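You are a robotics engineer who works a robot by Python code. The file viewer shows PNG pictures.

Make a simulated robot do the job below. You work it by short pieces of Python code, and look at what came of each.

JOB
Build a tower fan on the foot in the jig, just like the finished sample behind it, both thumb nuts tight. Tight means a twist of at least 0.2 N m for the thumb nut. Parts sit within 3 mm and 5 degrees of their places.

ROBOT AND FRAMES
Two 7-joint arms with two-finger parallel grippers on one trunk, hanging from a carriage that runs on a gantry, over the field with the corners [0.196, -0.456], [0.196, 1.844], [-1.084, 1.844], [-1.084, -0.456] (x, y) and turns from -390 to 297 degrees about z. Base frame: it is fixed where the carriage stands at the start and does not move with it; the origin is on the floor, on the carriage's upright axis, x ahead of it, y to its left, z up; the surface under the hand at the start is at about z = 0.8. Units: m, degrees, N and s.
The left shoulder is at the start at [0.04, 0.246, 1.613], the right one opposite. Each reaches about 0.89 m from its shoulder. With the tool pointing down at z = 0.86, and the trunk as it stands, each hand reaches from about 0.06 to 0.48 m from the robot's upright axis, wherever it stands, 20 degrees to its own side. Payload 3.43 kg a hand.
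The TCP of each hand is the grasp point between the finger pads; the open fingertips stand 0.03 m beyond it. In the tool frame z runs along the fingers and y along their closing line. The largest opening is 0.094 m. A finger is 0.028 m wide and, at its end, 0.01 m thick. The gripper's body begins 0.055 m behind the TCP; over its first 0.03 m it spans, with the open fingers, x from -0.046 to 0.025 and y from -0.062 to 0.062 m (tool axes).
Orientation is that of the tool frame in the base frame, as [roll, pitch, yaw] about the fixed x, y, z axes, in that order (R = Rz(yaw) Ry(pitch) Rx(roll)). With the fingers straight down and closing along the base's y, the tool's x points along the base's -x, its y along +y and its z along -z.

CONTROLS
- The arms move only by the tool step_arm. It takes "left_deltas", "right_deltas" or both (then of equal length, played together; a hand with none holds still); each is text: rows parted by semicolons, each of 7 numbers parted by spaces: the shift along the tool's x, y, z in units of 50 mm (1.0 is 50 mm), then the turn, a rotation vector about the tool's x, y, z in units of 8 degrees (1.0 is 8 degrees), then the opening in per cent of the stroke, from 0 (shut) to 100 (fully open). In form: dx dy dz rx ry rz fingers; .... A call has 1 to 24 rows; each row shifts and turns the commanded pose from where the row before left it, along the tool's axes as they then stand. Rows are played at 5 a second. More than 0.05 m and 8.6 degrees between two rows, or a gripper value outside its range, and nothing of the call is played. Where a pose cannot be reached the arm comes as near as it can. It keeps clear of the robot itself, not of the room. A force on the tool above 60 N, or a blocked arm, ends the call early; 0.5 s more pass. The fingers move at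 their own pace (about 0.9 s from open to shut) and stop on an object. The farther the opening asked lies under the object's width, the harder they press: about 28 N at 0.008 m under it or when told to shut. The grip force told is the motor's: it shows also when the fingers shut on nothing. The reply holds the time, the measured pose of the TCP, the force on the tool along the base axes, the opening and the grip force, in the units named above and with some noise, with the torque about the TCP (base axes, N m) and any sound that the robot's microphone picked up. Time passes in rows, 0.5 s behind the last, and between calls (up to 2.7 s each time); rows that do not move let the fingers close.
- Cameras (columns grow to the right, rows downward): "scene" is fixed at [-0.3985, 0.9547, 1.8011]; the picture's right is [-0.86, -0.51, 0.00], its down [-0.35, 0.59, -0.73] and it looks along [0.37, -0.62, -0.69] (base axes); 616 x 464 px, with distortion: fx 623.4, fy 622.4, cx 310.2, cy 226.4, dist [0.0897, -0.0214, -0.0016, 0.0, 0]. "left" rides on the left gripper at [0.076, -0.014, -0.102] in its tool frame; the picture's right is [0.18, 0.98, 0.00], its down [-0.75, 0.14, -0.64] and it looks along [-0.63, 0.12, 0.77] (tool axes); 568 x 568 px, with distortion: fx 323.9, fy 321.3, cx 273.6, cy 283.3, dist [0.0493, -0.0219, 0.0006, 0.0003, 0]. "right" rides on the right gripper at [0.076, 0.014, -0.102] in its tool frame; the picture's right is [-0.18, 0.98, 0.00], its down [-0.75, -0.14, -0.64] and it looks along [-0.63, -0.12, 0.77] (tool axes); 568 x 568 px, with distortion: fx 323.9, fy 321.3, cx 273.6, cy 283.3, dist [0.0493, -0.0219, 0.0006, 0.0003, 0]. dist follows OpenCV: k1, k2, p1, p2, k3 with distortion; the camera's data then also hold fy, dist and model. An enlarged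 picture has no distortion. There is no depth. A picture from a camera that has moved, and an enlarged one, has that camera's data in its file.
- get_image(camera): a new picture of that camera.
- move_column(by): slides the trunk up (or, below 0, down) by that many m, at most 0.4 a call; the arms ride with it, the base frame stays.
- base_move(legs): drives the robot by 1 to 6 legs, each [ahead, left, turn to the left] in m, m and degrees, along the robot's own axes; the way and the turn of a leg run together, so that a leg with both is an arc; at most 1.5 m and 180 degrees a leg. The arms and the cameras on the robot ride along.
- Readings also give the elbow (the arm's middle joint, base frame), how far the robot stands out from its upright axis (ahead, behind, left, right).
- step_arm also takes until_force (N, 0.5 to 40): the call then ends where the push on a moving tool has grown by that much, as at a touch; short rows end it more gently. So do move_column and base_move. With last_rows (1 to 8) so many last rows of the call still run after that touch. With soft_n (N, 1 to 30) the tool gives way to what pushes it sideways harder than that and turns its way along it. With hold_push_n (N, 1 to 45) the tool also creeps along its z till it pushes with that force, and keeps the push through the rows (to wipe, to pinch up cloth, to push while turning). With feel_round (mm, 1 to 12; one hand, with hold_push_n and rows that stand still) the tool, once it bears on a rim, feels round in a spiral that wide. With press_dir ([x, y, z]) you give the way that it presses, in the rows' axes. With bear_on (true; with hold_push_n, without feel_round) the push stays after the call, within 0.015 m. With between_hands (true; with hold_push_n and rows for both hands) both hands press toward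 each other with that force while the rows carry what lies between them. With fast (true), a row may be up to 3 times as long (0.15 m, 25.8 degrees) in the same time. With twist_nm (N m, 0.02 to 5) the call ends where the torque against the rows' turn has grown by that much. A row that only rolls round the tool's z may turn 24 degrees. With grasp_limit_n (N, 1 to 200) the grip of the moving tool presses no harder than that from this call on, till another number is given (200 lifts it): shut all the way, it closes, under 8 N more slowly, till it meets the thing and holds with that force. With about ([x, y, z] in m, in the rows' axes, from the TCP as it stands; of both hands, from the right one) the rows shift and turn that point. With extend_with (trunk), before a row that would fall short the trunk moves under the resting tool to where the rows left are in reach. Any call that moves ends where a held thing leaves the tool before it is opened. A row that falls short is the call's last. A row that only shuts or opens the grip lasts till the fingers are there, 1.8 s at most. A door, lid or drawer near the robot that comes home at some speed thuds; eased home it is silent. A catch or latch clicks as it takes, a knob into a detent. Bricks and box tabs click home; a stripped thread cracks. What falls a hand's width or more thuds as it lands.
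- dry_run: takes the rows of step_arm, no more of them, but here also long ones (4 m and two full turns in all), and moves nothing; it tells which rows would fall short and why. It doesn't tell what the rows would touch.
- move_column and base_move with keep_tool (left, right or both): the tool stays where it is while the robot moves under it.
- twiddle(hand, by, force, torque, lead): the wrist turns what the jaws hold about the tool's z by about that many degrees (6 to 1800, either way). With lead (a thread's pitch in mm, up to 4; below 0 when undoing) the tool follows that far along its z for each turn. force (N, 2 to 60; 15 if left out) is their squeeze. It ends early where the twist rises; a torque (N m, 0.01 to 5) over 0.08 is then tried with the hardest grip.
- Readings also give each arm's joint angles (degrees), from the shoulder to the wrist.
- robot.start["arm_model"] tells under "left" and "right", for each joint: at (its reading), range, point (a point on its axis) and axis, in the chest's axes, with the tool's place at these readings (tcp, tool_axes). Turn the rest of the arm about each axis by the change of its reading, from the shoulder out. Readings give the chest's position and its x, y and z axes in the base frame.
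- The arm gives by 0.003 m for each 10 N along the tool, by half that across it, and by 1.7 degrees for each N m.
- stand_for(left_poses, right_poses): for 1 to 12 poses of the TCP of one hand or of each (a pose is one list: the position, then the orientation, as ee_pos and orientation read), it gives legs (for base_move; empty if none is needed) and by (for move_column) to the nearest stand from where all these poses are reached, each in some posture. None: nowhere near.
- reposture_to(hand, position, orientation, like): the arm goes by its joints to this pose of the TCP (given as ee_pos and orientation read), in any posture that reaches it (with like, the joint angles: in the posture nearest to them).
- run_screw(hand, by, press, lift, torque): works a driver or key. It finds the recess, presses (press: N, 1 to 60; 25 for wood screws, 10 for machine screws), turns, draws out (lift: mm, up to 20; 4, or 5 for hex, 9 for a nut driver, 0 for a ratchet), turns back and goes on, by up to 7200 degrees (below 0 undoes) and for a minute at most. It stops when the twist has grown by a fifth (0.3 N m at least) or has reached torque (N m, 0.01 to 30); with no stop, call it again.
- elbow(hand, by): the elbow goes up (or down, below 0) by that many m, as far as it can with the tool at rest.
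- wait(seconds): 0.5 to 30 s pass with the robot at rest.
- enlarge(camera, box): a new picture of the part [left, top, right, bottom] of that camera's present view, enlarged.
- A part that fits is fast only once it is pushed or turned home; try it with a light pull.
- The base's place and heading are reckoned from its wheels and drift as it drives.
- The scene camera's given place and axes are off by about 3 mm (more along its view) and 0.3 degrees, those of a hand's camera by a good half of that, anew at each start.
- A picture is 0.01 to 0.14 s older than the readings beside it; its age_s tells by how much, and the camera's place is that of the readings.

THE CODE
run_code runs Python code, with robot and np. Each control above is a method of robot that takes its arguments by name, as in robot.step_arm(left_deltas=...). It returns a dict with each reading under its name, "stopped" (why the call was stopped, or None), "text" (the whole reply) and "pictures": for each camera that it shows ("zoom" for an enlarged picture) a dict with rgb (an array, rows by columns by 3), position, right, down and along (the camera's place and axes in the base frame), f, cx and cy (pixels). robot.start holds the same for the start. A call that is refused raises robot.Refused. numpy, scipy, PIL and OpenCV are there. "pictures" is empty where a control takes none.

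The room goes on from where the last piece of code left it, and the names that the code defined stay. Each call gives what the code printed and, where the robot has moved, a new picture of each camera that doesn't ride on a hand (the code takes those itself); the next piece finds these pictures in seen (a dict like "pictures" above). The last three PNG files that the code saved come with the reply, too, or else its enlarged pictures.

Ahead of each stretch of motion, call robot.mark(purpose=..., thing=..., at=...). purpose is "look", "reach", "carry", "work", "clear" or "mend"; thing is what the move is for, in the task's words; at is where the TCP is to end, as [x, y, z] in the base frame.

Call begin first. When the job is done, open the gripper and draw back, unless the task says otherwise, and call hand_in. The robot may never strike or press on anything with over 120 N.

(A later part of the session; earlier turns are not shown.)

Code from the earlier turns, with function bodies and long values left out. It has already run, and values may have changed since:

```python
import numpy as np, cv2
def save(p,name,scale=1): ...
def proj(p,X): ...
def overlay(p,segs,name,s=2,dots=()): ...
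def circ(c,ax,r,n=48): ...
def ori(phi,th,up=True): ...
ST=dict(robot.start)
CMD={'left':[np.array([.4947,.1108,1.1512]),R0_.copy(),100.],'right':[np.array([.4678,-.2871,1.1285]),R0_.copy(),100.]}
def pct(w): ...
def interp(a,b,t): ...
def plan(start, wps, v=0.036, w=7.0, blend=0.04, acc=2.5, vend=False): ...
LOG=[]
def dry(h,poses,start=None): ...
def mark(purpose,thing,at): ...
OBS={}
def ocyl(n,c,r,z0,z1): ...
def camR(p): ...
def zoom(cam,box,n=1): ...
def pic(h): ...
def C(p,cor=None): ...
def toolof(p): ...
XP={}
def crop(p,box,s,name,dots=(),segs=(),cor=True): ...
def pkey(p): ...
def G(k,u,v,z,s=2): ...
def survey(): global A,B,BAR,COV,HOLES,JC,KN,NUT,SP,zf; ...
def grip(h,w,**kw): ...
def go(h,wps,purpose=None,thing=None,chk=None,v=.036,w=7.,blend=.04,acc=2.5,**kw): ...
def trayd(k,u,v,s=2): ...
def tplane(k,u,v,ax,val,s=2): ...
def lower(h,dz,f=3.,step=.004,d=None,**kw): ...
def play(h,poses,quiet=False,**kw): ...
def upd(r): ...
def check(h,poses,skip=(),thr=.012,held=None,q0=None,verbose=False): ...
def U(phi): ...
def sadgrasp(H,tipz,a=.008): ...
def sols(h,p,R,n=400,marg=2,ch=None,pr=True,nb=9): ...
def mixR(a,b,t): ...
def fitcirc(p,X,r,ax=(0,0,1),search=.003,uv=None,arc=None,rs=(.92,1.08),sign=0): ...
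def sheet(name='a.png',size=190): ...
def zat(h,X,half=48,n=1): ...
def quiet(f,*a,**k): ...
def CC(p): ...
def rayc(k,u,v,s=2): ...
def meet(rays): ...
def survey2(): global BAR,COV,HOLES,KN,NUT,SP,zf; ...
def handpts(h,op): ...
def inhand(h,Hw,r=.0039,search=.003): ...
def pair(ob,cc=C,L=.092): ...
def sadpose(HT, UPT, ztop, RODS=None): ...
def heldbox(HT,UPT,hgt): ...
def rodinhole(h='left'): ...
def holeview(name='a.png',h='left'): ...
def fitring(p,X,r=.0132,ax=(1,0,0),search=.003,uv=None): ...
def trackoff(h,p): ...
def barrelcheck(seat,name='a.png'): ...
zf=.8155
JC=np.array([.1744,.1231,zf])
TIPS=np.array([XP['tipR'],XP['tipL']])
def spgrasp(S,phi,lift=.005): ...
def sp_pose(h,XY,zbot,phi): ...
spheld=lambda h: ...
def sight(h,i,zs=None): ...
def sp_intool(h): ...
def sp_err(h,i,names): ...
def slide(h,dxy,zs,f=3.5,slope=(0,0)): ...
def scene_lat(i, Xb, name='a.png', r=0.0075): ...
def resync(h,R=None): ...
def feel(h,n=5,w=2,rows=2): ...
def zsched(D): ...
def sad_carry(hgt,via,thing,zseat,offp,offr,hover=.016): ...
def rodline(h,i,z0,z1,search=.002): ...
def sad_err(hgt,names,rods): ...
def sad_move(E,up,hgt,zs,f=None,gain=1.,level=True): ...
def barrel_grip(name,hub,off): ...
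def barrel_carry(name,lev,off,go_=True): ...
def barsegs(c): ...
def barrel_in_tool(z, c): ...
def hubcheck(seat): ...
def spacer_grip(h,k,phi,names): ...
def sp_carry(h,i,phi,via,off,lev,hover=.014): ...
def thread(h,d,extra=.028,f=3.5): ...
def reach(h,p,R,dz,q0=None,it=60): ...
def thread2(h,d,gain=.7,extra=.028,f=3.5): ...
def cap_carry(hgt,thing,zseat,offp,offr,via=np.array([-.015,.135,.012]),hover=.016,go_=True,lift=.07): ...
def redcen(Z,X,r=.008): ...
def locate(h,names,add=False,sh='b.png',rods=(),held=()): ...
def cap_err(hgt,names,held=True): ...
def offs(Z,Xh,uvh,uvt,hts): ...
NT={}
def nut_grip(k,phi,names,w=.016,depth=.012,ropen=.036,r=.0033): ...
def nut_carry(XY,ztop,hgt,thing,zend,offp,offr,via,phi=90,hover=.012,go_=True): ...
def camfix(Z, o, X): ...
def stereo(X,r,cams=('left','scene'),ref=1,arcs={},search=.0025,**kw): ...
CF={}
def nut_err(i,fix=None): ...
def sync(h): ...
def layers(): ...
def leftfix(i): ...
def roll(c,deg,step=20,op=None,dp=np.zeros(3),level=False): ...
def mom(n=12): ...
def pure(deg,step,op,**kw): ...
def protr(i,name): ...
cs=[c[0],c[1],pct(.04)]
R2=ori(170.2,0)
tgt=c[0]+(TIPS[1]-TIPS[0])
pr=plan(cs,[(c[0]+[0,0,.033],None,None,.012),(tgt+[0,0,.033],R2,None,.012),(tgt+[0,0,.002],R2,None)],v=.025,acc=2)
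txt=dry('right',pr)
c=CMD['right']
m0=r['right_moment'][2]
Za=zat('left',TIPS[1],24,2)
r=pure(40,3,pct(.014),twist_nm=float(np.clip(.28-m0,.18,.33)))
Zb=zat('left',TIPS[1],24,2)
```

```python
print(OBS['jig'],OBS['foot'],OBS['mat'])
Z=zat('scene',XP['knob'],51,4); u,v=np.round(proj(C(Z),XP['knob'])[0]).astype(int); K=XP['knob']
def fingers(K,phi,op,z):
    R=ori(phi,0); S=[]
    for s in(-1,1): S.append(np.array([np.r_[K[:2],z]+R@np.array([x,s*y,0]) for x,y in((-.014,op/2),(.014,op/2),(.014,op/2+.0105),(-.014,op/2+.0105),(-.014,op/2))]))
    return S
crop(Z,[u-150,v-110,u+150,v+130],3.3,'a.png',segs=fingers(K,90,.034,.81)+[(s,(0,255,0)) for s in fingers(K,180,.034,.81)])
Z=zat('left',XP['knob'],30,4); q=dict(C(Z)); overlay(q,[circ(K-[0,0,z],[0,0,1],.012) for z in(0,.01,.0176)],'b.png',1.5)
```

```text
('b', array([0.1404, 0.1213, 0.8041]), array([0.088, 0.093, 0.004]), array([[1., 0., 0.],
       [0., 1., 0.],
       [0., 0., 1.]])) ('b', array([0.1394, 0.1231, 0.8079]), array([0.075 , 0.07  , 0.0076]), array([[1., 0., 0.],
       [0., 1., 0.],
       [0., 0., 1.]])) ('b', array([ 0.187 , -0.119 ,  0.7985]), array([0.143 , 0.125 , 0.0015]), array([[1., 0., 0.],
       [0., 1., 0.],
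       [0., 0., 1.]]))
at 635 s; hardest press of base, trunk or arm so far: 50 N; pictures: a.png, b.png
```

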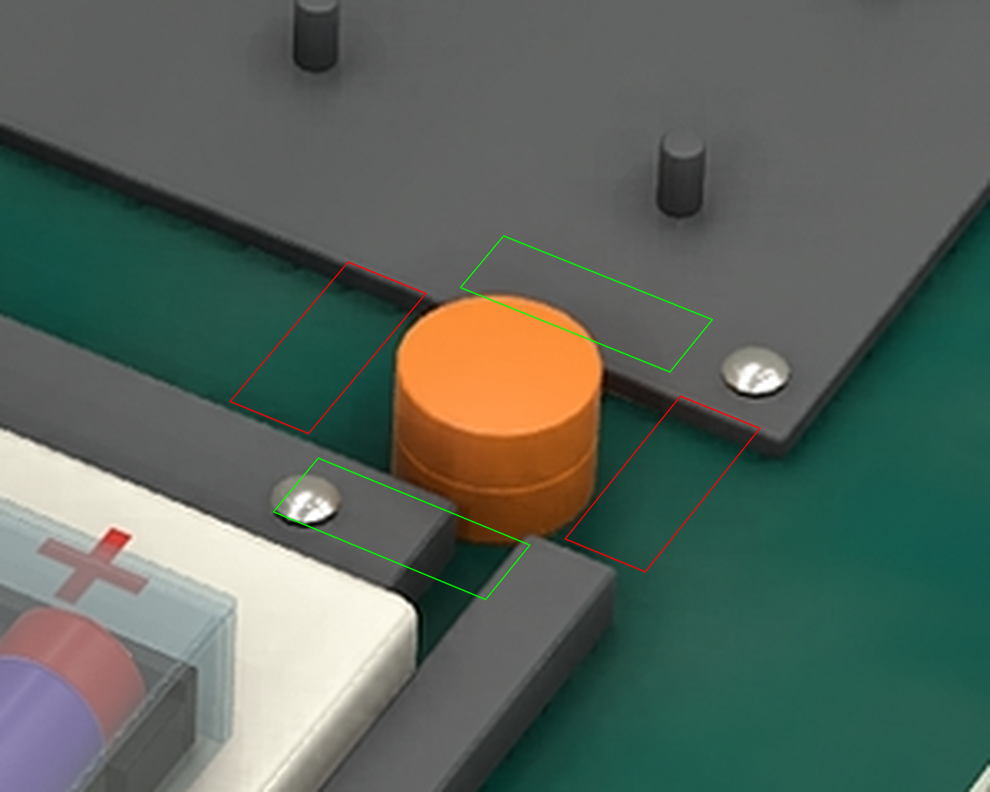

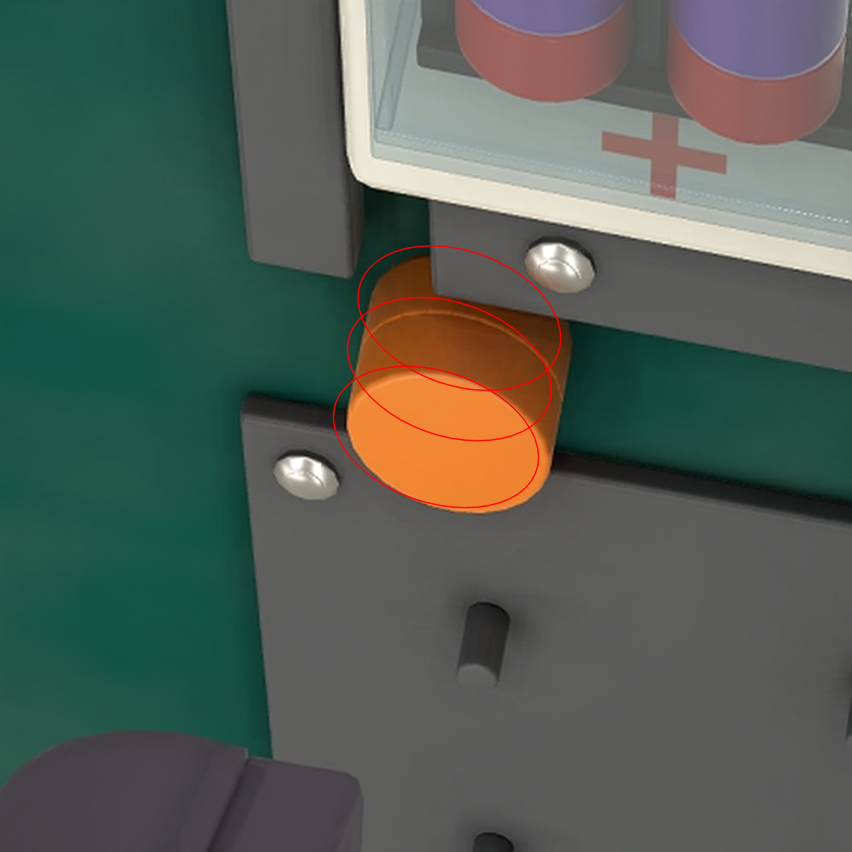

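```python
c=CMD['right']; cs=[c[0],c[1],pct(.038)]; RK=ori(-90,0); gK=K+[0,0,-.012+.03]
pr=plan(cs,[(c[0]+[0,0,.045],None,None,.025),([.085,.035,1.07],interp(cs,(c[0],RK,0),.7)[1],None,.06),(gK+[-.006,-.004,.13],RK,None,.04),(gK+[0,0,.045],RK,pct(.036))],w=8)
check('right',pr+plan(pr[-1],[(gK,None,None)]),thr=.025,skip=('jig','knob','table','mat'),verbose=False); txt=dry('right',pr+plan(pr[-1],[(gK,None,None)])); print(txt)
```

```text
check right 26 rows; ik err 0.0 margin 20 j 6 dq 8 q end [ 10.  16. -99.  65. -11. -47.  17.] ; near: tip-nutL 4@0, tip-T4 10@0, tip-post 13@0, tip-T3 13@0, tip-rodL 15@0, tip-foot 21@24, fing-nutL 22@0, fing-rodL 25@0
every row is in reach
at 635 s; hardest press of base, trunk or arm so far: 50 N; pictures: scene
```

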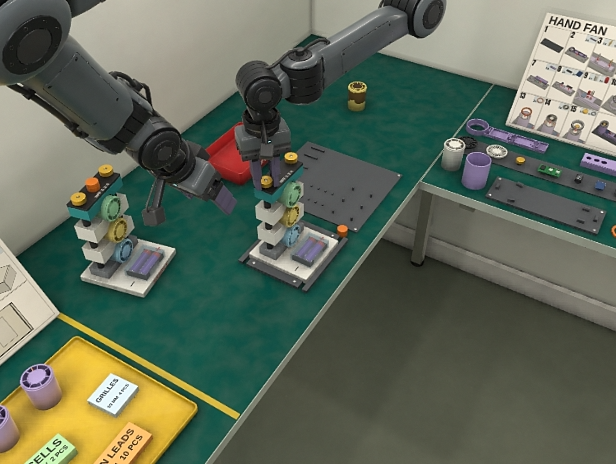

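```python
pr=plan(cs,[(c[0]+[0,0,.04],None,None,.02),([.135,-.01,1.075],interp(cs,(c[0],RK,0),.65)[1],None,.05),(gK+[0,-.012,.125],RK,None,.04),(gK+[0,0,.045],RK,pct(.036))],w=8)
check('right',pr+plan(pr[-1],[(gK,None,None)]),thr=.02,skip=('jig','knob','table','mat'),verbose=True); txt=dry('right',pr+plan(pr[-1],[(gK,None,None)])); print(txt)
```

```text
0 [0.1762 0.1695 1.0486] [ -2.   3. -71.  92.  20. -89.  90.] [0.] [ 0.04 -0.16  1.28]
1 [0.1761 0.169  1.0695] [ -1.   4. -73.  96.  21. -92.  91.] [0.] [ 0.04 -0.16  1.28]
2 [0.1728 0.1548 1.0811] [ -1.   7. -72. 100.  18. -94.  87.] [0.] [ 0.04 -0.18  1.28]
3 [0.169  0.1382 1.0805] [ -3.  10. -71. 103.  15. -94.  81.] [0.] [ 0.04 -0.2   1.28]
4 [0.1652 0.1217 1.0798] [ -4.  12. -69. 106.  12. -93.  75.] [0.] [ 0.03 -0.21  1.28]
5 [0.1614 0.1051 1.0792] [ -6.  15. -68. 108.   8. -93.  69.] [0.] [ 0.02 -0.23  1.29]
6 [0.1576 0.0885 1.0786] [ -8.  17. -66. 110.   5. -92.  63.] [0.] [ 0.01 -0.24  1.29]
7 [0.1538 0.0719 1.078 ] [-10.  20. -63. 112.   2. -91.  57.] [0.] [-0.   -0.25  1.29]
8 [0.15   0.0553 1.0774] [-12.  22. -61. 114.  -2. -90.  51.] [0.] [-0.01 -0.27  1.3 ]
9 [0.1462 0.0388 1.0768] [-14.  24. -58. 116.  -5. -89.  44.] [0.] [-0.02 -0.28  1.31]
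10 [0.1424 0.0222 1.0762] [-16.  26. -55. 118.  -8. -88.  38.] [0.] [-0.03 -0.29  1.31]
11 [0.1383 0.0064 1.0748] [-19.  27. -52. 119. -12. -86.  32.] [0.] [-0.04 -0.3   1.32]
12 [ 0.1324 -0.0035  1.0676] [-19.  29. -52. 119. -15. -84.  27.] [0.] [-0.04 -0.31  1.32]
13 [ 0.1243 -0.0066  1.0538] [-17.  31. -55. 117. -18. -82.  25.] [0.] [-0.03 -0.32  1.33]
14 [ 0.1145 -0.0045  1.0347] [-13.  32. -61. 114. -19. -79.  23.] [0.] [-0.01 -0.33  1.32]
15 [ 0.1046 -0.0018  1.0152] [ -8.  33. -68. 110. -19. -76.  21.] [0.] [ 0.01 -0.33  1.32]
16 [0.0946 0.0009 0.9956] [ -3.  33. -75. 106. -18. -73.  19.] [0.] [ 0.03 -0.33  1.32]
17 [0.0847 0.0038 0.9748] [  2.  32. -82. 102. -17. -69.  15.] [0.] [ 0.05 -0.32  1.32]
18 [0.0778 0.0086 0.9415] [  5.  29. -88.  94. -14. -65.  12.] [0.] [ 0.07 -0.3   1.31]
19 [0.077  0.0136 0.9087] [  6.  25. -90.  86. -12. -60.  11.] [0.] [ 0.07 -0.28  1.3 ]
20 [0.077  0.0167 0.8879] [  6.  23. -91.  80. -11. -57.  10.] [0.] [ 0.07 -0.27  1.3 ]
21 [0.077  0.0177 0.881 ] [  6.  22. -91.  78. -10. -56.  10.] [0.] [ 0.08 -0.26  1.3 ]
22 [0.077  0.0177 0.8754] [  6.  21. -92.  77. -10. -55.  10.] [0.] [ 0.08 -0.26  1.3 ]
23 [0.077  0.0177 0.8585] [  6.  19. -92.  72.  -9. -52.   9.] [0.] [ 0.08 -0.25  1.29]
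24 [0.077  0.0177 0.8416] [  6.  17. -93.  67.  -8. -49.   9.] [0.] [ 0.08 -0.24  1.29]
25 [0.077  0.0177 0.836 ] [  6.  16. -93.  65.  -8. -48.   9.] [0.] [ 0.07 -0.23  1.29]
check right 26 rows; ik err 0.0 margin 21 j 6 dq 8 q end [  6.  16. -93.  65.  -8. -48.   9.] ; near: tip-nutL 4@0, tip-T4 9@0, tip-T3 13@0, tip-post 13@0, tip-rodL 15@0
every row is in reach
at 635 s; hardest press of base, trunk or arm so far: 50 N; pictures: scene
```

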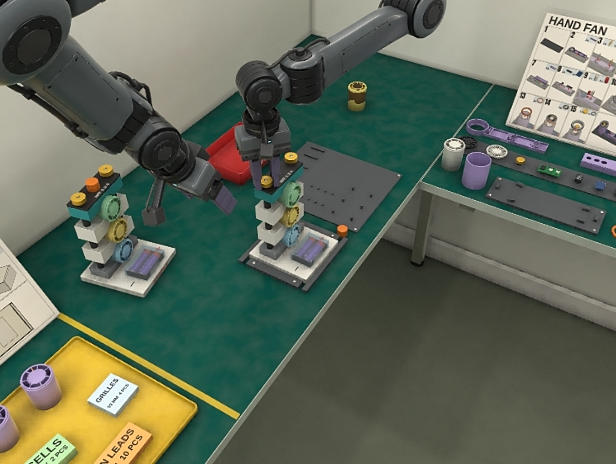

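```python
mark('clear','thumb nut',c[0]+[0,0,.04]); grip('right',.038,quiet=True); mark('reach','knob',gK); play('right',pr)
NUT0=zat('left',JC+[0,0,.207],36,4); save(NUT0,'a.png',1.5)
leftfix(0); e0=CF['left'].copy(); leftfix(1); CF['left']=(e0+CF['left'])/2
PT=stereo(JC+[0,0,.2015],.0024,search=.002); print('post top',PT,(PT-JC)*1000); sheet('b.png',200)
save(pic('right'),'c.png')
```

```text
>> hardest press of base, trunk or arm so far: 50 N
>> hardest press of base, trunk or arm so far: 50 N
right t 641.0 pos [0.0769 0.0171 0.8814] err mm [-0.1 -0.6  0.4] deg [-0.   0.   0.3] F [0.9, -0.3, -0.4] M [0.0, -0.01, 0.0] open 0.0362 grip 0.0 q [6.1, 22.0, -91.1, 78.5, -10.2, -56.0, 9.2] chest z 1.6207
left fix [-1.7019 -0.6077  1.2036]
left fix [-0.6868 -0.9597  1.7225]
 res [np.float64(1.01), np.float64(1.01)]
post top [0.173  0.1252 1.0191] [ -1.426    2.0999 203.6036]
at 641 s; hardest press of base, trunk or arm so far: 50 N; pictures: scene, a.png, b.png, c.png
```

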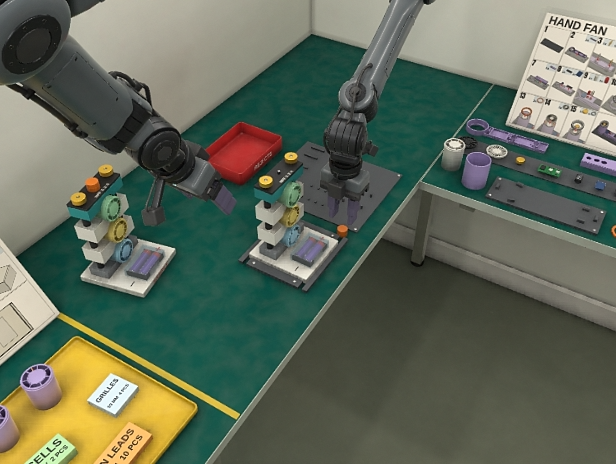

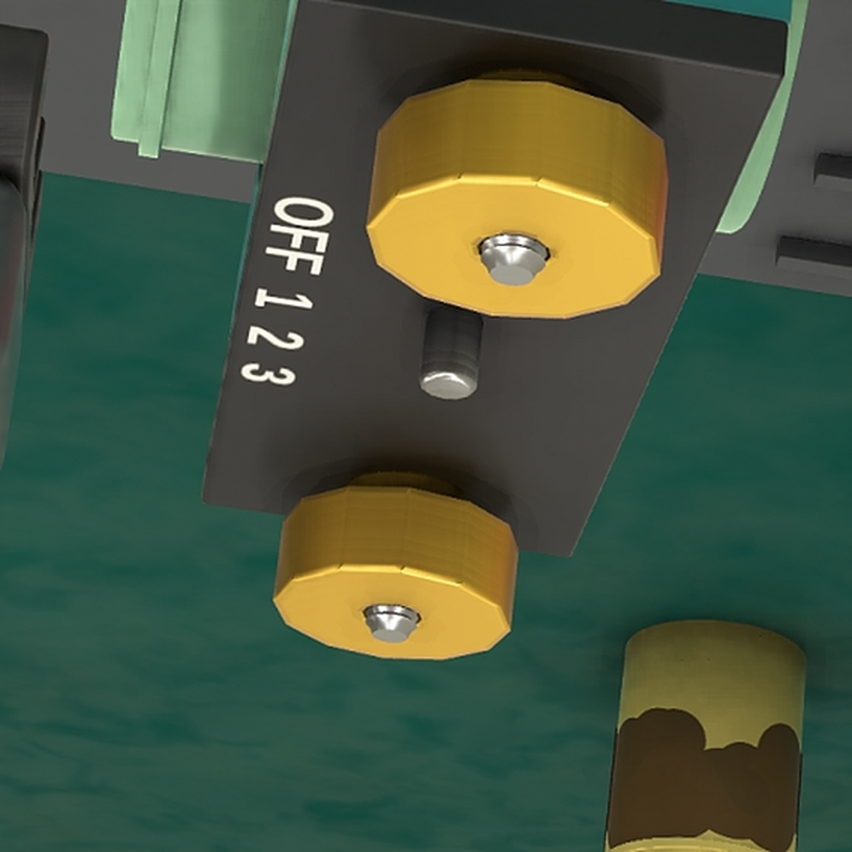

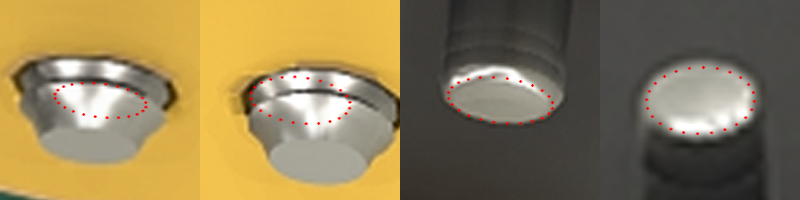

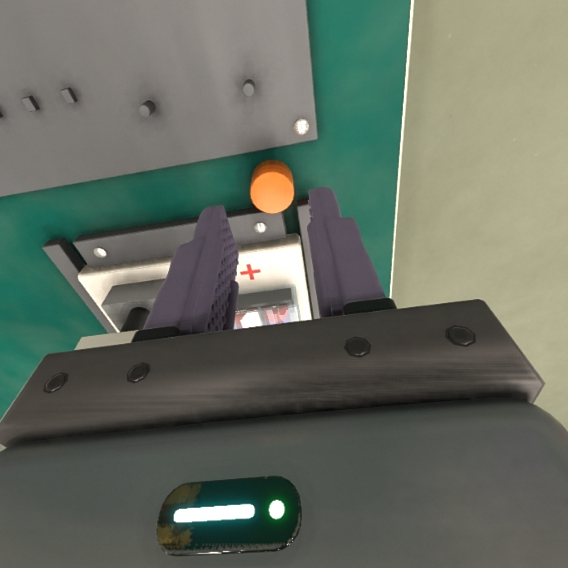

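```python
es=[camfix(NUT0,(NUT0,(u+.5)/1.5-.5,(v+.5)/1.5-.5),TIPS[i]) for i,(u,v) in((1,(513,272)),(0,(391,633)))]; print(np.array(es)*1000); CF['left']=np.mean(es,0)
es=[]
for i in(0,1):
    Z=zat('scene',TIPS[i],51,4); o,rr=fitcirc(Z,TIPS[i],.002,search=.0008); es.append(camfix(Z,o,TIPS[i]))
print(np.array(es)*1000, CF['scene']*1000)
PT=stereo(JC+[0,0,.2015],.0024,search=.0015); print('post top',PT,(PT-JC)*1000); sheet('b.png',200)
Z=zat('left',PT,24,4); overlay(C(Z),[circ(PT-CF['left']-[0,0,z],[0,0,1],.0029) for z in(.0005,.008)],'a.png',1.5)
Z=zat('scene',PT,51,4); u,v=np.round(proj(C(Z),PT)[0]).astype(int); crop(Z,[u-40,v-30,u+40,v+50],10,'c.png',segs=[circ(PT-CF['scene']-[0,0,z],[0,0,1],.0029) for z in(.0005,.008)])
```

```text
[[-1.8374 -0.1439 -0.076 ]
 [-1.5737 -0.0514 -0.1725]]
[[-0.128  -0.0766 -0.0079]
 [-0.4494 -0.076  -0.2552]] [-0.1918 -0.0514 -0.0872]
 res [np.float64(0.1), np.float64(0.1)]
post top [0.1729 0.1247 1.0177] [ -1.4506   1.635  202.2115]
at 641 s; hardest press of base, trunk or arm so far: 50 N; pictures: b.png, a.png, c.png
```

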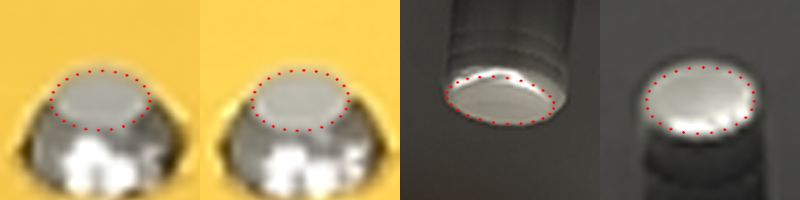

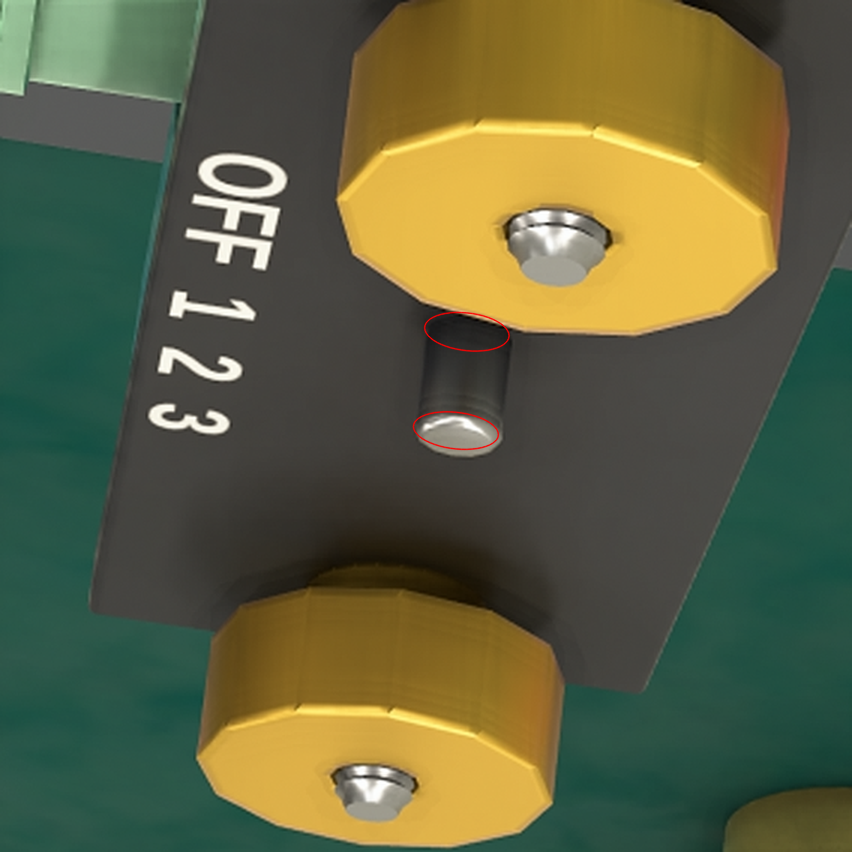

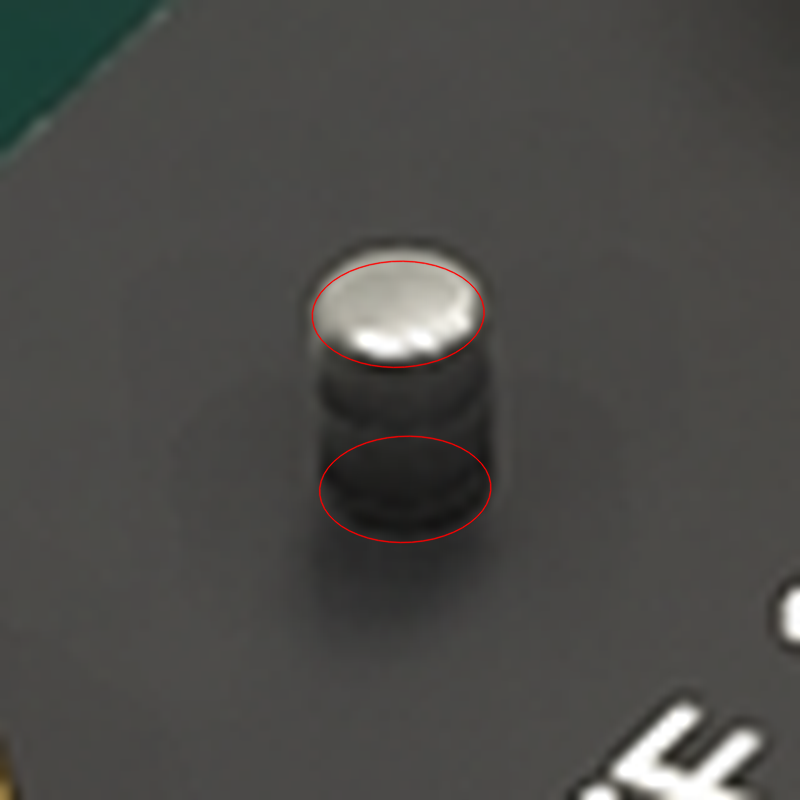

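```python
pc=nut_grip('knob',-90,['knob','jplus'],w=.012,depth=.012,ropen=.032,r=.0119); save(pc,'a.png')
```

```text
located [ 0.37  1.41 -1.96] [-0.02  0.01 -0.02] {'knob': 1.8, 'jplus': 2.5} []
>> hardest press of base, trunk or arm so far: 50 N
located [-0.61  0.34  0.13] [0.01 0.01 0.01] {'knob': 0.1} []
to go [ 0.0344  0.9082 -5.9645]
>> hardest press of base, trunk or arm so far: 50 N
>> hardest press of base, trunk or arm so far: 50 N
right t 644.0 pos [0.077  0.0169 0.8354] err mm [ 0.4 -1.5 -0.2] deg [-0.01  0.01  0.5 ] F [0.0, 1.1, 0.5] M [0.04, -0.01, -0.02] open 0.0229 grip 27.6 q [5.8, 16.2, -92.2, 64.9, -7.8, -48.2, 7.7] chest z 1.6207
in hand [-0.1427  0.0426 16.8899] bore 22.967829672656567 moved [-0.3204 -0.8796  0.    ] up [ 0.0015 -0.0001 -1.    ] at y=0: [-0.3406 -0.     17.2036]
at 644 s; hardest press of base, trunk or arm so far: 50 N; pictures: scene, b.png, a.png
```

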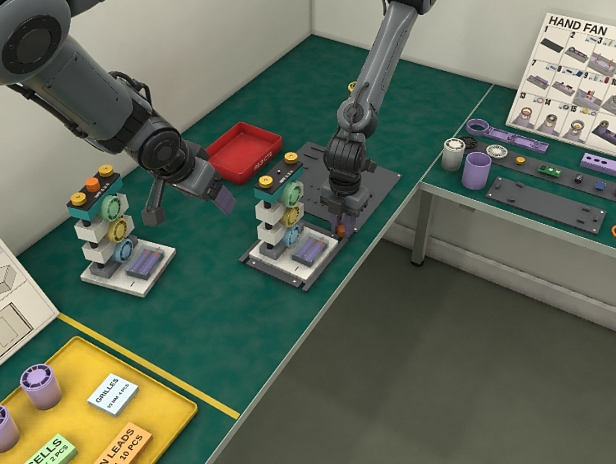

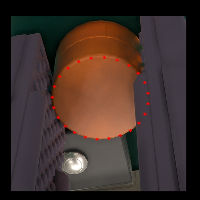

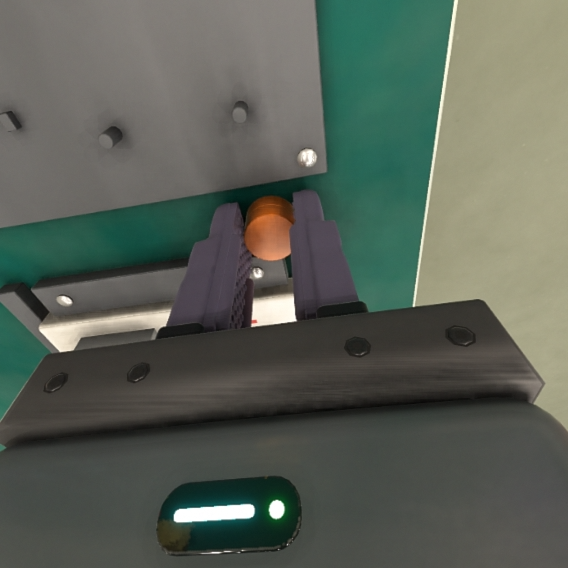

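```python
NT['T']=np.array([.0001,0,.0172]); HK=.0176; PT=np.array([.1733,.1240,1.0175])
nut_carry(PT,PT[2],HK,'knob',PT[2]-.008+.0348,np.array([-.0005,-.0005,.0005]),np.array([0,.05,.4]),np.array([-.06,-.10,.025]),phi=-90,go_=False)
```

```text
check right 17 rows; ik err 0.0 margin 19 j 6 dq 10 q end [ -6.   8. -57. 101. -36. -91.   3.] ; near: held-jig -0@0, tip-jig 4@0, held-table 8@0, held-mat 8@0, held-post 12@16, tip-table 12@0, tip-mat 13@0, tip-post 17@16, held-nutL 19@16, held-T4 20@16, tip-nutL 20@16, tip-foot 21@0, held-nutR 21@16, held-foot 21@0, body-T4 22@3, body-T3 22@3, tip-nutR 22@16, held-T3 23@16, rail-T4 24@4, tip-T4 25@16
every row is in reach
at 644 s; hardest press of base, trunk or arm so far: 50 N; pictures: scene
```

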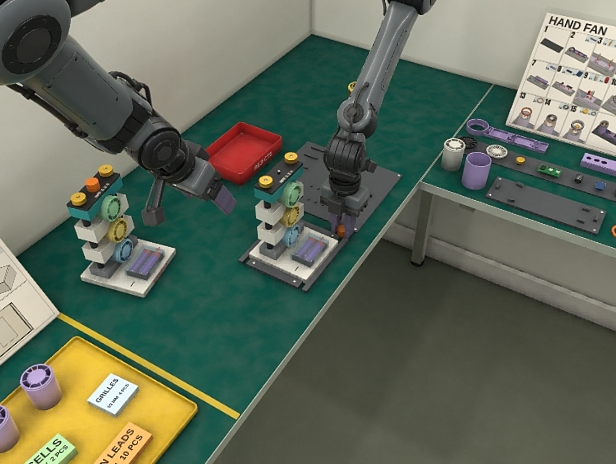

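```python
nut_carry(PT,PT[2],HK,'knob',PT[2]-.008+.0348,np.array([-.0005,-.0005,.0005]),np.array([0,.05,.4]),np.array([-.06,-.11,.025]),phi=-90)
p=pic('right'); save(p,'c.png',1.2); t,R=toolof(p); Xk=R@NT['T']+t; print('reported',(Xk-PT)*1000)
Z=zat('left',PT+[0,0,.012],30,4); overlay(C(Z),[circ(PT-CF['left']+[0,0,z],[0,0,1],.012) for z in(.012,.0296)]+[circ(TIPS[1]-CF['left'],[0,0,1],.002)],'a.png',1.5)
Z=zat('scene',PT,51,4); u,v=np.round(proj(C(Z),PT)[0]).astype(int); crop(Z,[u-80,v-110,u+80,v+50],5,'b.png',segs=[circ(PT-CF['scene']+[0,0,z],[0,0,1],.012) for z in(.012,.0296)])
```

```text
check right 17 rows; ik err 0.0 margin 19 j 6 dq 11 q end [ -6.   8. -56. 101. -37. -91.   4.] ; near: held-jig -0@0, tip-jig 5@0, held-table 8@0, held-mat 8@0, held-post 12@16, tip-table 13@0, tip-mat 13@0, tip-post 17@16, held-nutL 19@16, held-T4 20@16, tip-nutL 20@16, tip-foot 21@0, held-nutR 21@16, held-foot 21@0, tip-nutR 22@16, body-T4 23@3, body-T3 23@3, held-T3 23@16, tip-T4 25@16
every row is in reach
>> hardest press of base, trunk or arm so far: 50 N
right t 647.7 pos [0.1726 0.1251 1.0638] err mm [-1.2  0.5  0. ] deg [-0.12 -0.15  0.1 ] F [0.6, -0.4, -0.5] M [0.0, 0.04, -0.01] open 0.0229 grip 28.0 q [-5.6, 8.7, -57.5, 100.8, -33.4, -90.7, 1.5] chest z 1.6207
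reported [ 0.0604  0.3164 29.7001]
at 648 s; hardest press of base, trunk or arm so far: 50 N; pictures: scene, c.png, a.png, b.png
```

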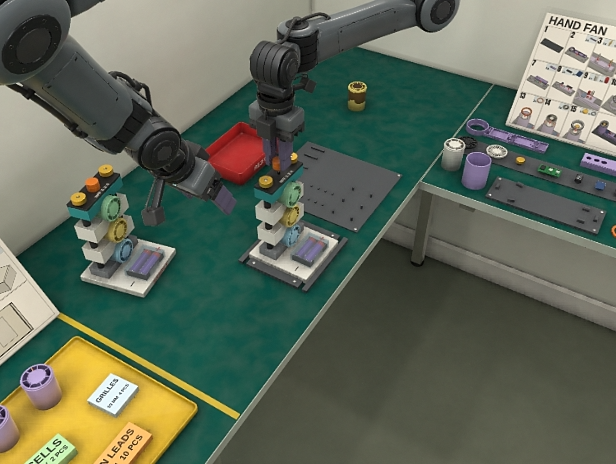

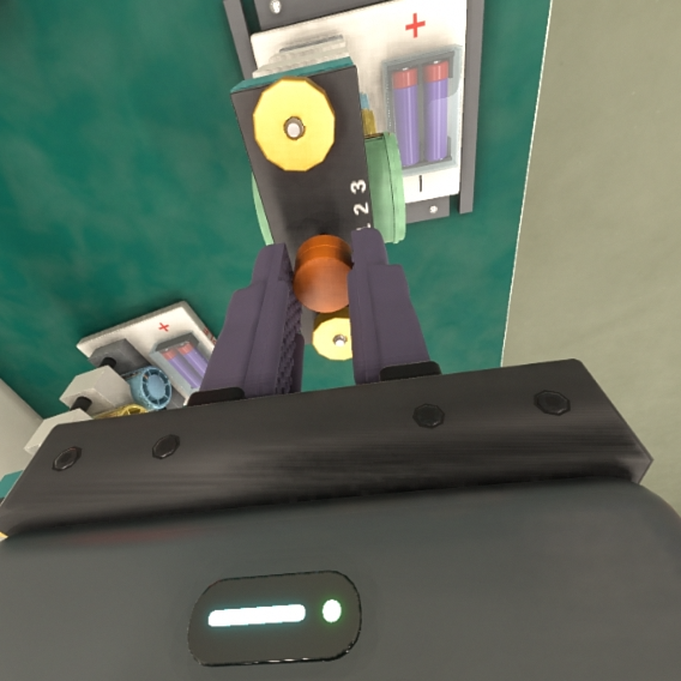

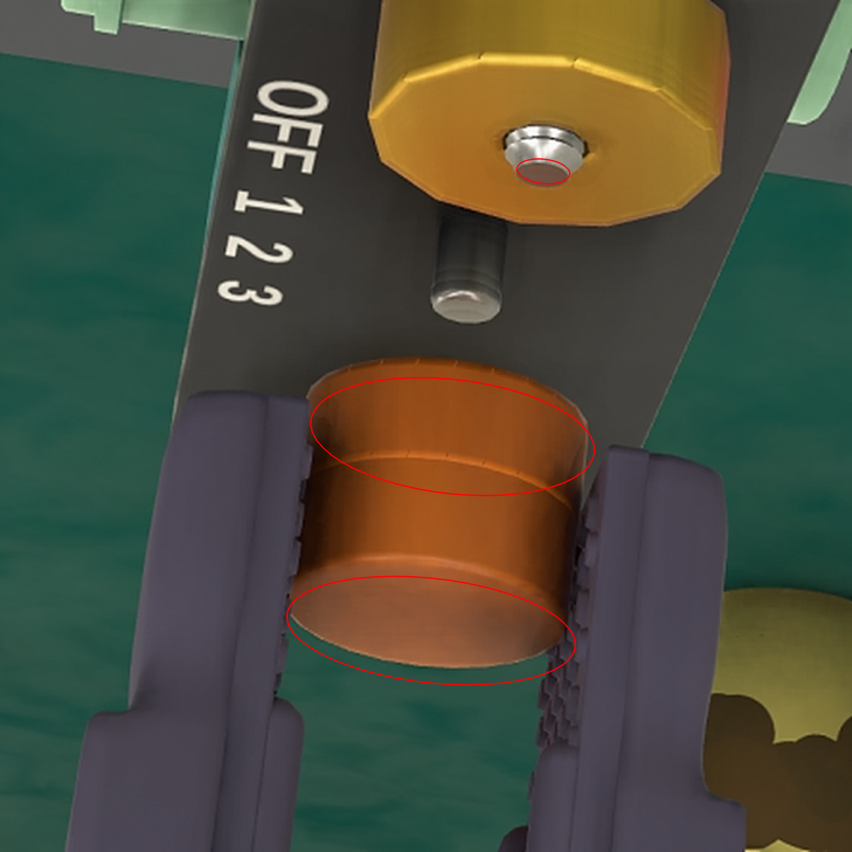

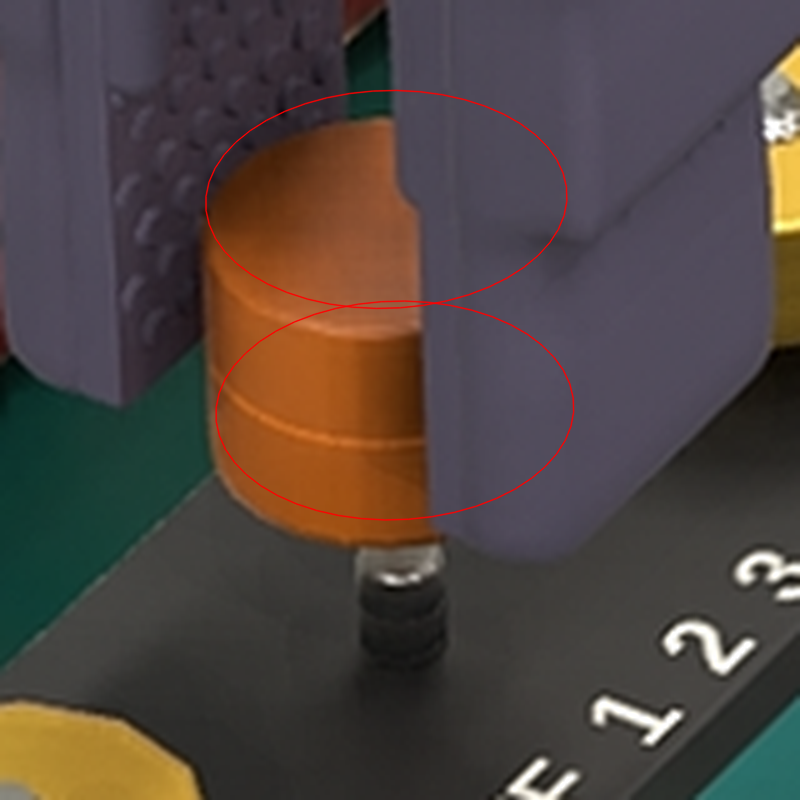

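```python
def knob_err():
    t,R=locate('right',['tipR','tipL','jplus'],sh=None); Xk=R@NT['T']+t; up=R@NT['up']; print('hand cam: bottom - post',((Xk-up*HK-PT)*1000).round(2),'tilt',np.degrees(up[:2]).round(2))
    Xs=stereo(Xk,.0118,arcs={'scene':lambda E:E[:,0]<.05*E[:,0].max(),'left':lambda E:np.abs(E[:,0])<.93*E[:,0].max()},search=.002,rs=(.985,1.015)); print('stereo: bottom - post',((Xs-up*HK-PT)*1000).round(2)); sheet('b.png',300); return Xk-up*HK-PT,Xs-up*HK-PT
e1,e2=knob_err()
```

```text
located [-0.78  0.27 -0.7 ] [ 0.01 -0.09  0.09] {'tipR': 0.2, 'tipL': 0.9, 'jplus': 0.7} []
hand cam: bottom - post [-0.56  0.58 11.44] tilt [-0.25  0.16]
 res [np.float64(0.18), np.float64(0.18)]
stereo: bottom - post [-0.88  1.99 11.41]
at 648 s; hardest press of base, trunk or arm so far: 50 N; pictures: b.png
```

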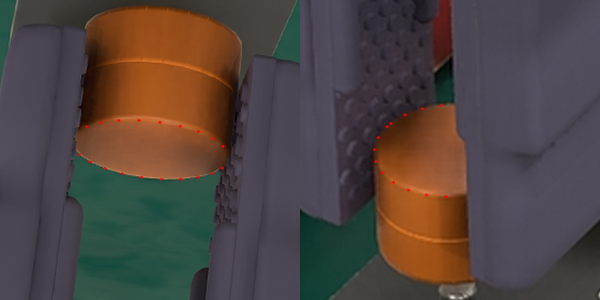

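```python
Z=zat('right',JC+[0,-.045,.197],66,4); t1,R1=toolof(Z); t2,R2=locate('right',['tipR','tipL','jplus'],sh=None); q=dict(C(Z)); E_=R2@R1.T
q['position']=t2+E_@(q['position']-t1)
for k in('right','down','along'): q[k]=E_@np.array(q[k])
JM=np.r_[TIPS.mean(0)[:2],zf]
overlay(q,[np.array([JM+[x,y,.1935] for x,y in((-.022,-.01),(-.022,-.058),(.022,-.058),(.022,-.01))]),circ(TIPS[0],[0,0,1],.002)],'a.png',1.8)
print(np.linalg.norm(np.diff(proj(q,np.array([JM+[0,-.058,.1935],JM+[0,-.057,.1935]])),axis=0))*1.8, np.linalg.norm(np.diff(proj(q,np.array([JM+[0.022,-.058,.1935],JM+[0.023,-.058,.1935]])),axis=0))*1.8)
```

```text
located [-0.78  0.27 -0.7 ] [ 0.01 -0.09  0.09] {'tipR': 0.2, 'tipL': 0.9, 'jplus': 0.7} []
22.80798499707983 18.246882053607987
at 648 s; hardest press of base, trunk or arm so far: 50 N; pictures: a.png
```

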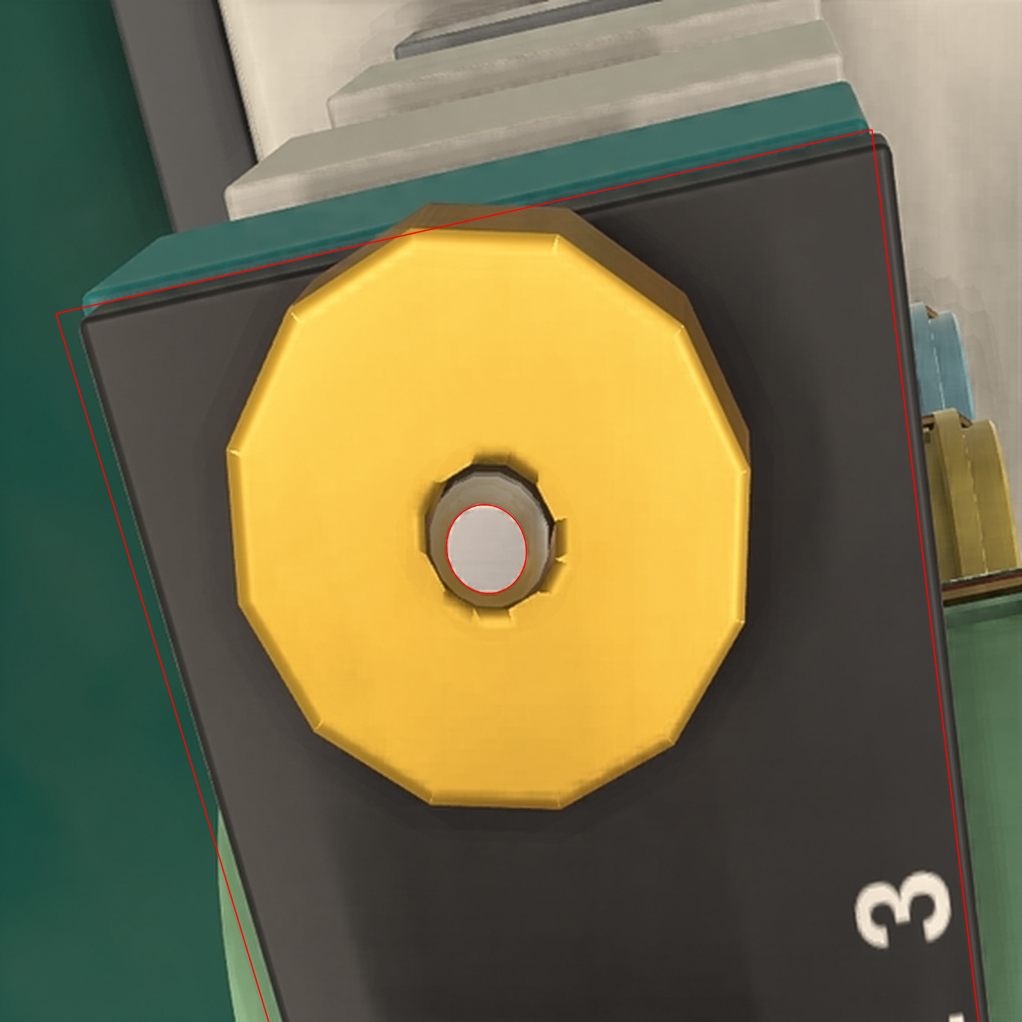

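```python
PT=np.array([.17345,.1239,1.0175])
c=CMD['right']; p0=c[0].copy(); dd=np.array([.0005,-.0007])
play('right',[(p0+np.r_[dd*min(1,z/.005),-z],c[1],c[2]) for z in(.002,.005,.0075,.0085)])
e1,e2=knob_err()
```

```text
>> hardest press of base, trunk or arm so far: 50 N
right t 648.8 pos [0.1731 0.1237 1.0544] err mm [-1.2 -0.2 -0.9] deg [-0.02 -0.15  0.3 ] F [0.7, -1.9, -0.8] M [0.03, -0.01, -0.03] open 0.0229 grip 27.7 q [-4.6, 9.1, -58.5, 99.3, -33.0, -89.1, 2.0] chest z 1.6207
located [-0.14  1.46  0.88] [-0.01 -0.05  0.13] {'tipR': 0.5, 'tipL': 1.0, 'jplus': 0.5} []
hand cam: bottom - post [-0.49  0.27  2.37] tilt [-0.25  0.12]
 res [np.float64(0.12), np.float64(0.12)]
stereo: bottom - post [-0.48  1.25  2.11]
at 649 s; hardest press of base, trunk or arm so far: 50 N; pictures: scene, b.png
```

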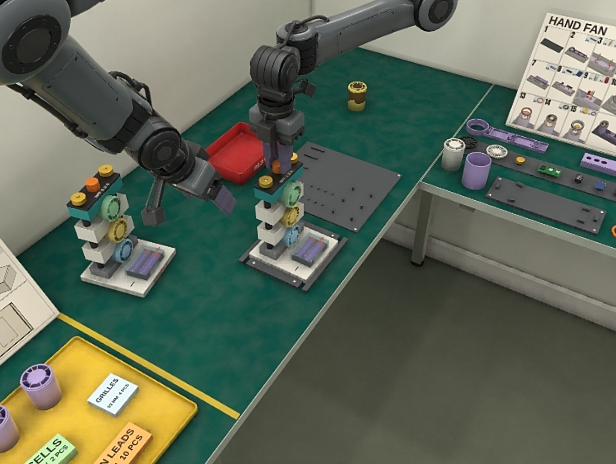

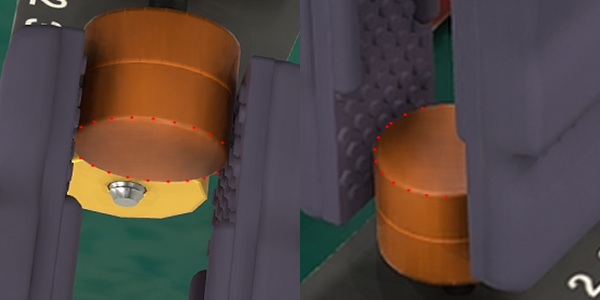

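```python
r=slide('right',[.00025,-.00025],[.001,.0025,.004,.0055,.007,.0085,.010,.012],f=5); print(r['stopped'])
e1,e2=knob_err()
```

```text
>> hardest press of base, trunk or arm so far: 50 N | stopped in row 8 (right hand): the force on the tool changed by as much as was asked; the commanded pose now lies on the row's line, as far along as the tool got
right t 651.3 pos [0.1744 0.1241 1.045 ] err mm [-0.1  0.4  0. ] deg [ 0.08 -0.15  0.3 ] F [-0.5, -0.1, 0.4] M [0.01, 0.01, 0.03] open 0.0229 grip 27.9 q [-3.6, 9.5, -59.4, 97.7, -32.5, -87.3, 2.5] chest z 1.6207
went [  0.3  -0.3 -10.3]
stopped in row 8 (right hand): the force on the tool changed by as much as was asked; the commanded pose now lies on the row's line, as far along as the tool got
located [-0.94  0.83  0.4 ] [ 0.04 -0.06  0.13] {'tipR': 0.5, 'tipL': 1.3, 'jplus': 0.5} []
hand cam: bottom - post [ 0.63 -0.58 -7.31] tilt [-0.24  0.13]
 res [np.float64(0.17), np.float64(0.17)]
stereo: bottom - post [ 0.41  0.29 -7.68]
at 652 s; hardest press of base, trunk or arm so far: 50 N; pictures: scene, b.png
```

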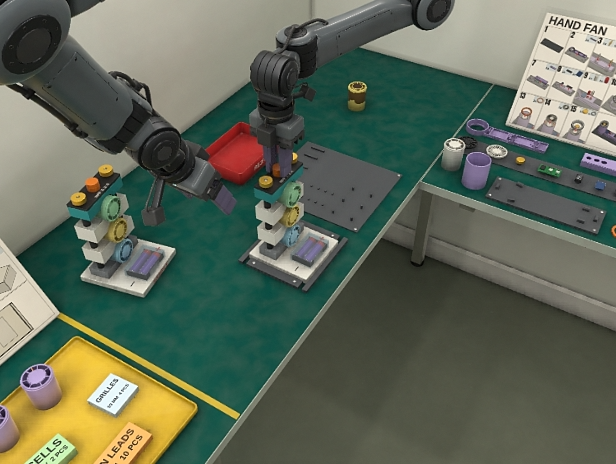

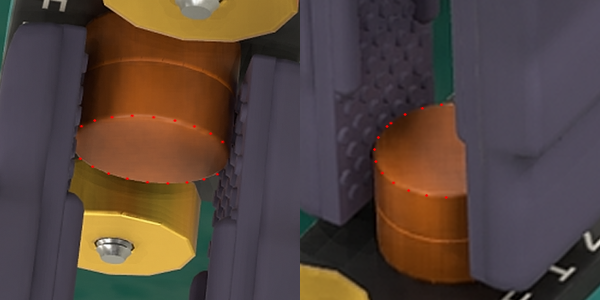

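```python
mark('work','knob',CMD['right'][0]-[0,0,.001])
r=slide('right',[0,0],[.001,.002,.003,.004,.005,.006,.007,.008,.009],f=20); print(r['stopped']); print([l for l in r['text'].split('\n') if 'sound' in l or 'heard' in l or 'click' in l or 'snap' in l])
e1,e2=knob_err(); print([ [l for l in t_.split('\n') if 'sound' in l or 'heard' in l or 'click' in l or 'snap' in l] for t_ in LOG if any(w in t_ for w in('sound','heard','click','snap'))])
```

```text
>> heard: snap | hardest press of base, trunk or arm so far: 50 N
right t 653.6 pos [0.1744 0.1245 1.0428] err mm [-0.1  0.8  6.8] deg [-0.12 -0.25  0.3 ] F [-2.7, -4.0, 16.9] M [-0.1, 0.08, -0.05] open 0.0229 grip 27.9 q [-3.3, 9.4, -59.8, 97.1, -32.3, -86.9, 2.7] chest z 1.6208
went [ 0.  0. -9.]
None
['heard: snap']
located [-0.7   0.79 -0.28] [ 0.01 -0.11  0.14] {'tipR': 0.3, 'tipL': 1.1, 'jplus': 0.8} []
hand cam: bottom - post [ 0.6  -0.15 -9.43] tilt [-0.21  0.14]
 res [np.float64(0.07), np.float64(0.07)]
stereo: bottom - post [ 0.51  0.26 -7.91]
[['heard: snap'], ['heard: snap']]
at 654 s; hardest press of base, trunk or arm so far: 50 N; pictures: scene, b.png
```

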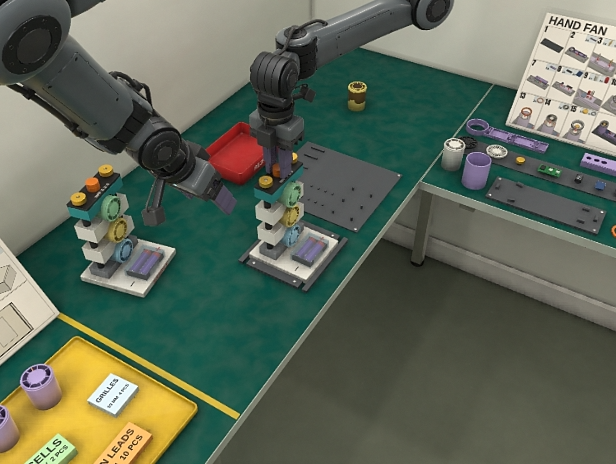

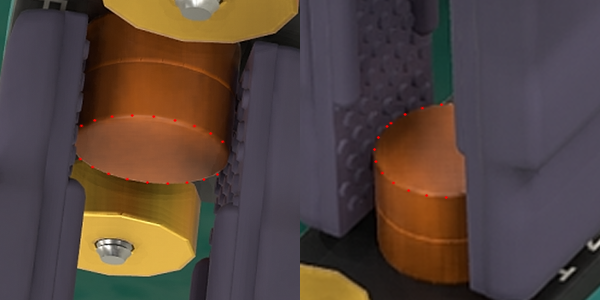

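```python
c=CMD['right']; p0=c[0].copy()
r=play('right',[(p0+[0,0,z],c[1],c[2]) for z in(.003,.006,.0078,.0083,.0083,.0083)]); print(r.get('right_mean force'))
e1,e2=knob_err()
```

```text
>> hardest press of base, trunk or arm so far: 50 N
right t 655.1 pos [0.1726 0.1241 1.0421] err mm [-1.9  0.4 -2.2] deg [ 0.08 -0.05  0.2 ] F [-1.5, 2.7, -2.5] M [0.02, 0.01, -0.05] open 0.0228 grip 27.4 q [-3.4, 9.6, -59.7, 97.4, -32.3, -86.9, 2.6] chest z 1.6207
[-0.6, 2.34, -3.51]
located [-0.22 -0.12 -0.18] [ 0.   -0.13  0.1 ] {'tipR': 0.4, 'tipL': 1.0, 'jplus': 0.7} []
hand cam: bottom - post [-0.05 -0.16 -9.16] tilt [-0.21  0.02]
 res [np.float64(0.15), np.float64(0.15)]
stereo: bottom - post [-0.26  0.44 -7.69]
at 656 s; hardest press of base, trunk or arm so far: 50 N; pictures: scene, b.png
```

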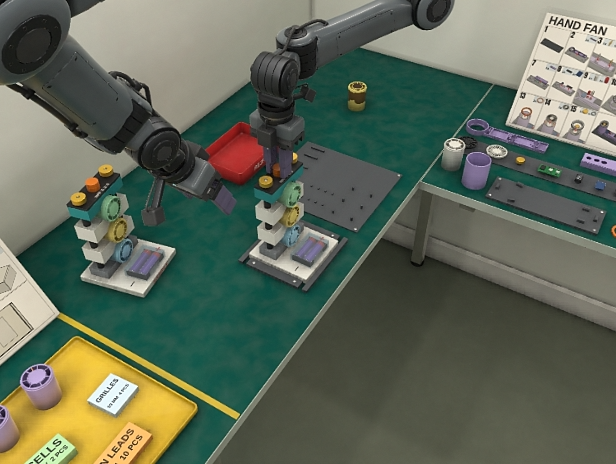

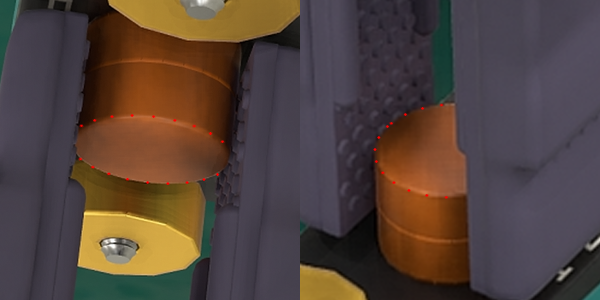

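```python
ocyl('knobOn',PT,.012,zf+.194,zf+.2125)
c=CMD['right']; cs=[c[0],c[1],pct(.04)]; end=np.array([.17,-.13,1.10])
pr=plan(cs,[(c[0]+[0,0,.05],None,None,.025),(end,None,pct(.07))])
check('right',pr,thr=.012); txt=dry('right',pr); print(txt)
if 'every row' in txt:
    mark('clear','knob',end); grip('right',.04,quiet=True); play('right',pr)
Z=zoom('scene',[190,135,400,293],4); save(Z,'a.png',1.8)
Z=zoom('scene',[20,150,230,308],4); save(Z,'b.png',1.8)
NUT1=zat('left',JC+[0,0,.207],36,4); save(NUT1,'c.png',1.5)
```

```text
check right 11 rows; ik err 0.0 margin 16 j 4 dq 9 q end [-42.   5.   1. 128. -45. -84. -42.] ; near: tip-knobOn 7@0
every row is in reach
>> hardest press of base, trunk or arm so far: 50 N
>> hardest press of base, trunk or arm so far: 50 N
right t 659.5 pos [ 0.1705 -0.1305  1.1011] err mm [ 0.5 -0.5  1.1] deg [0.08 0.05 0.3 ] F [-0.1, 1.0, 0.2] M [-0.03, 0.01, -0.02] open 0.0699 grip 0.1 q [-42.1, 3.9, 1.3, 128.1, -43.8, -84.5, -44.7] chest z 1.6207
at 659 s; hardest press of base, trunk or arm so far: 50 N; pictures: scene, a.png, b.png, c.png
```

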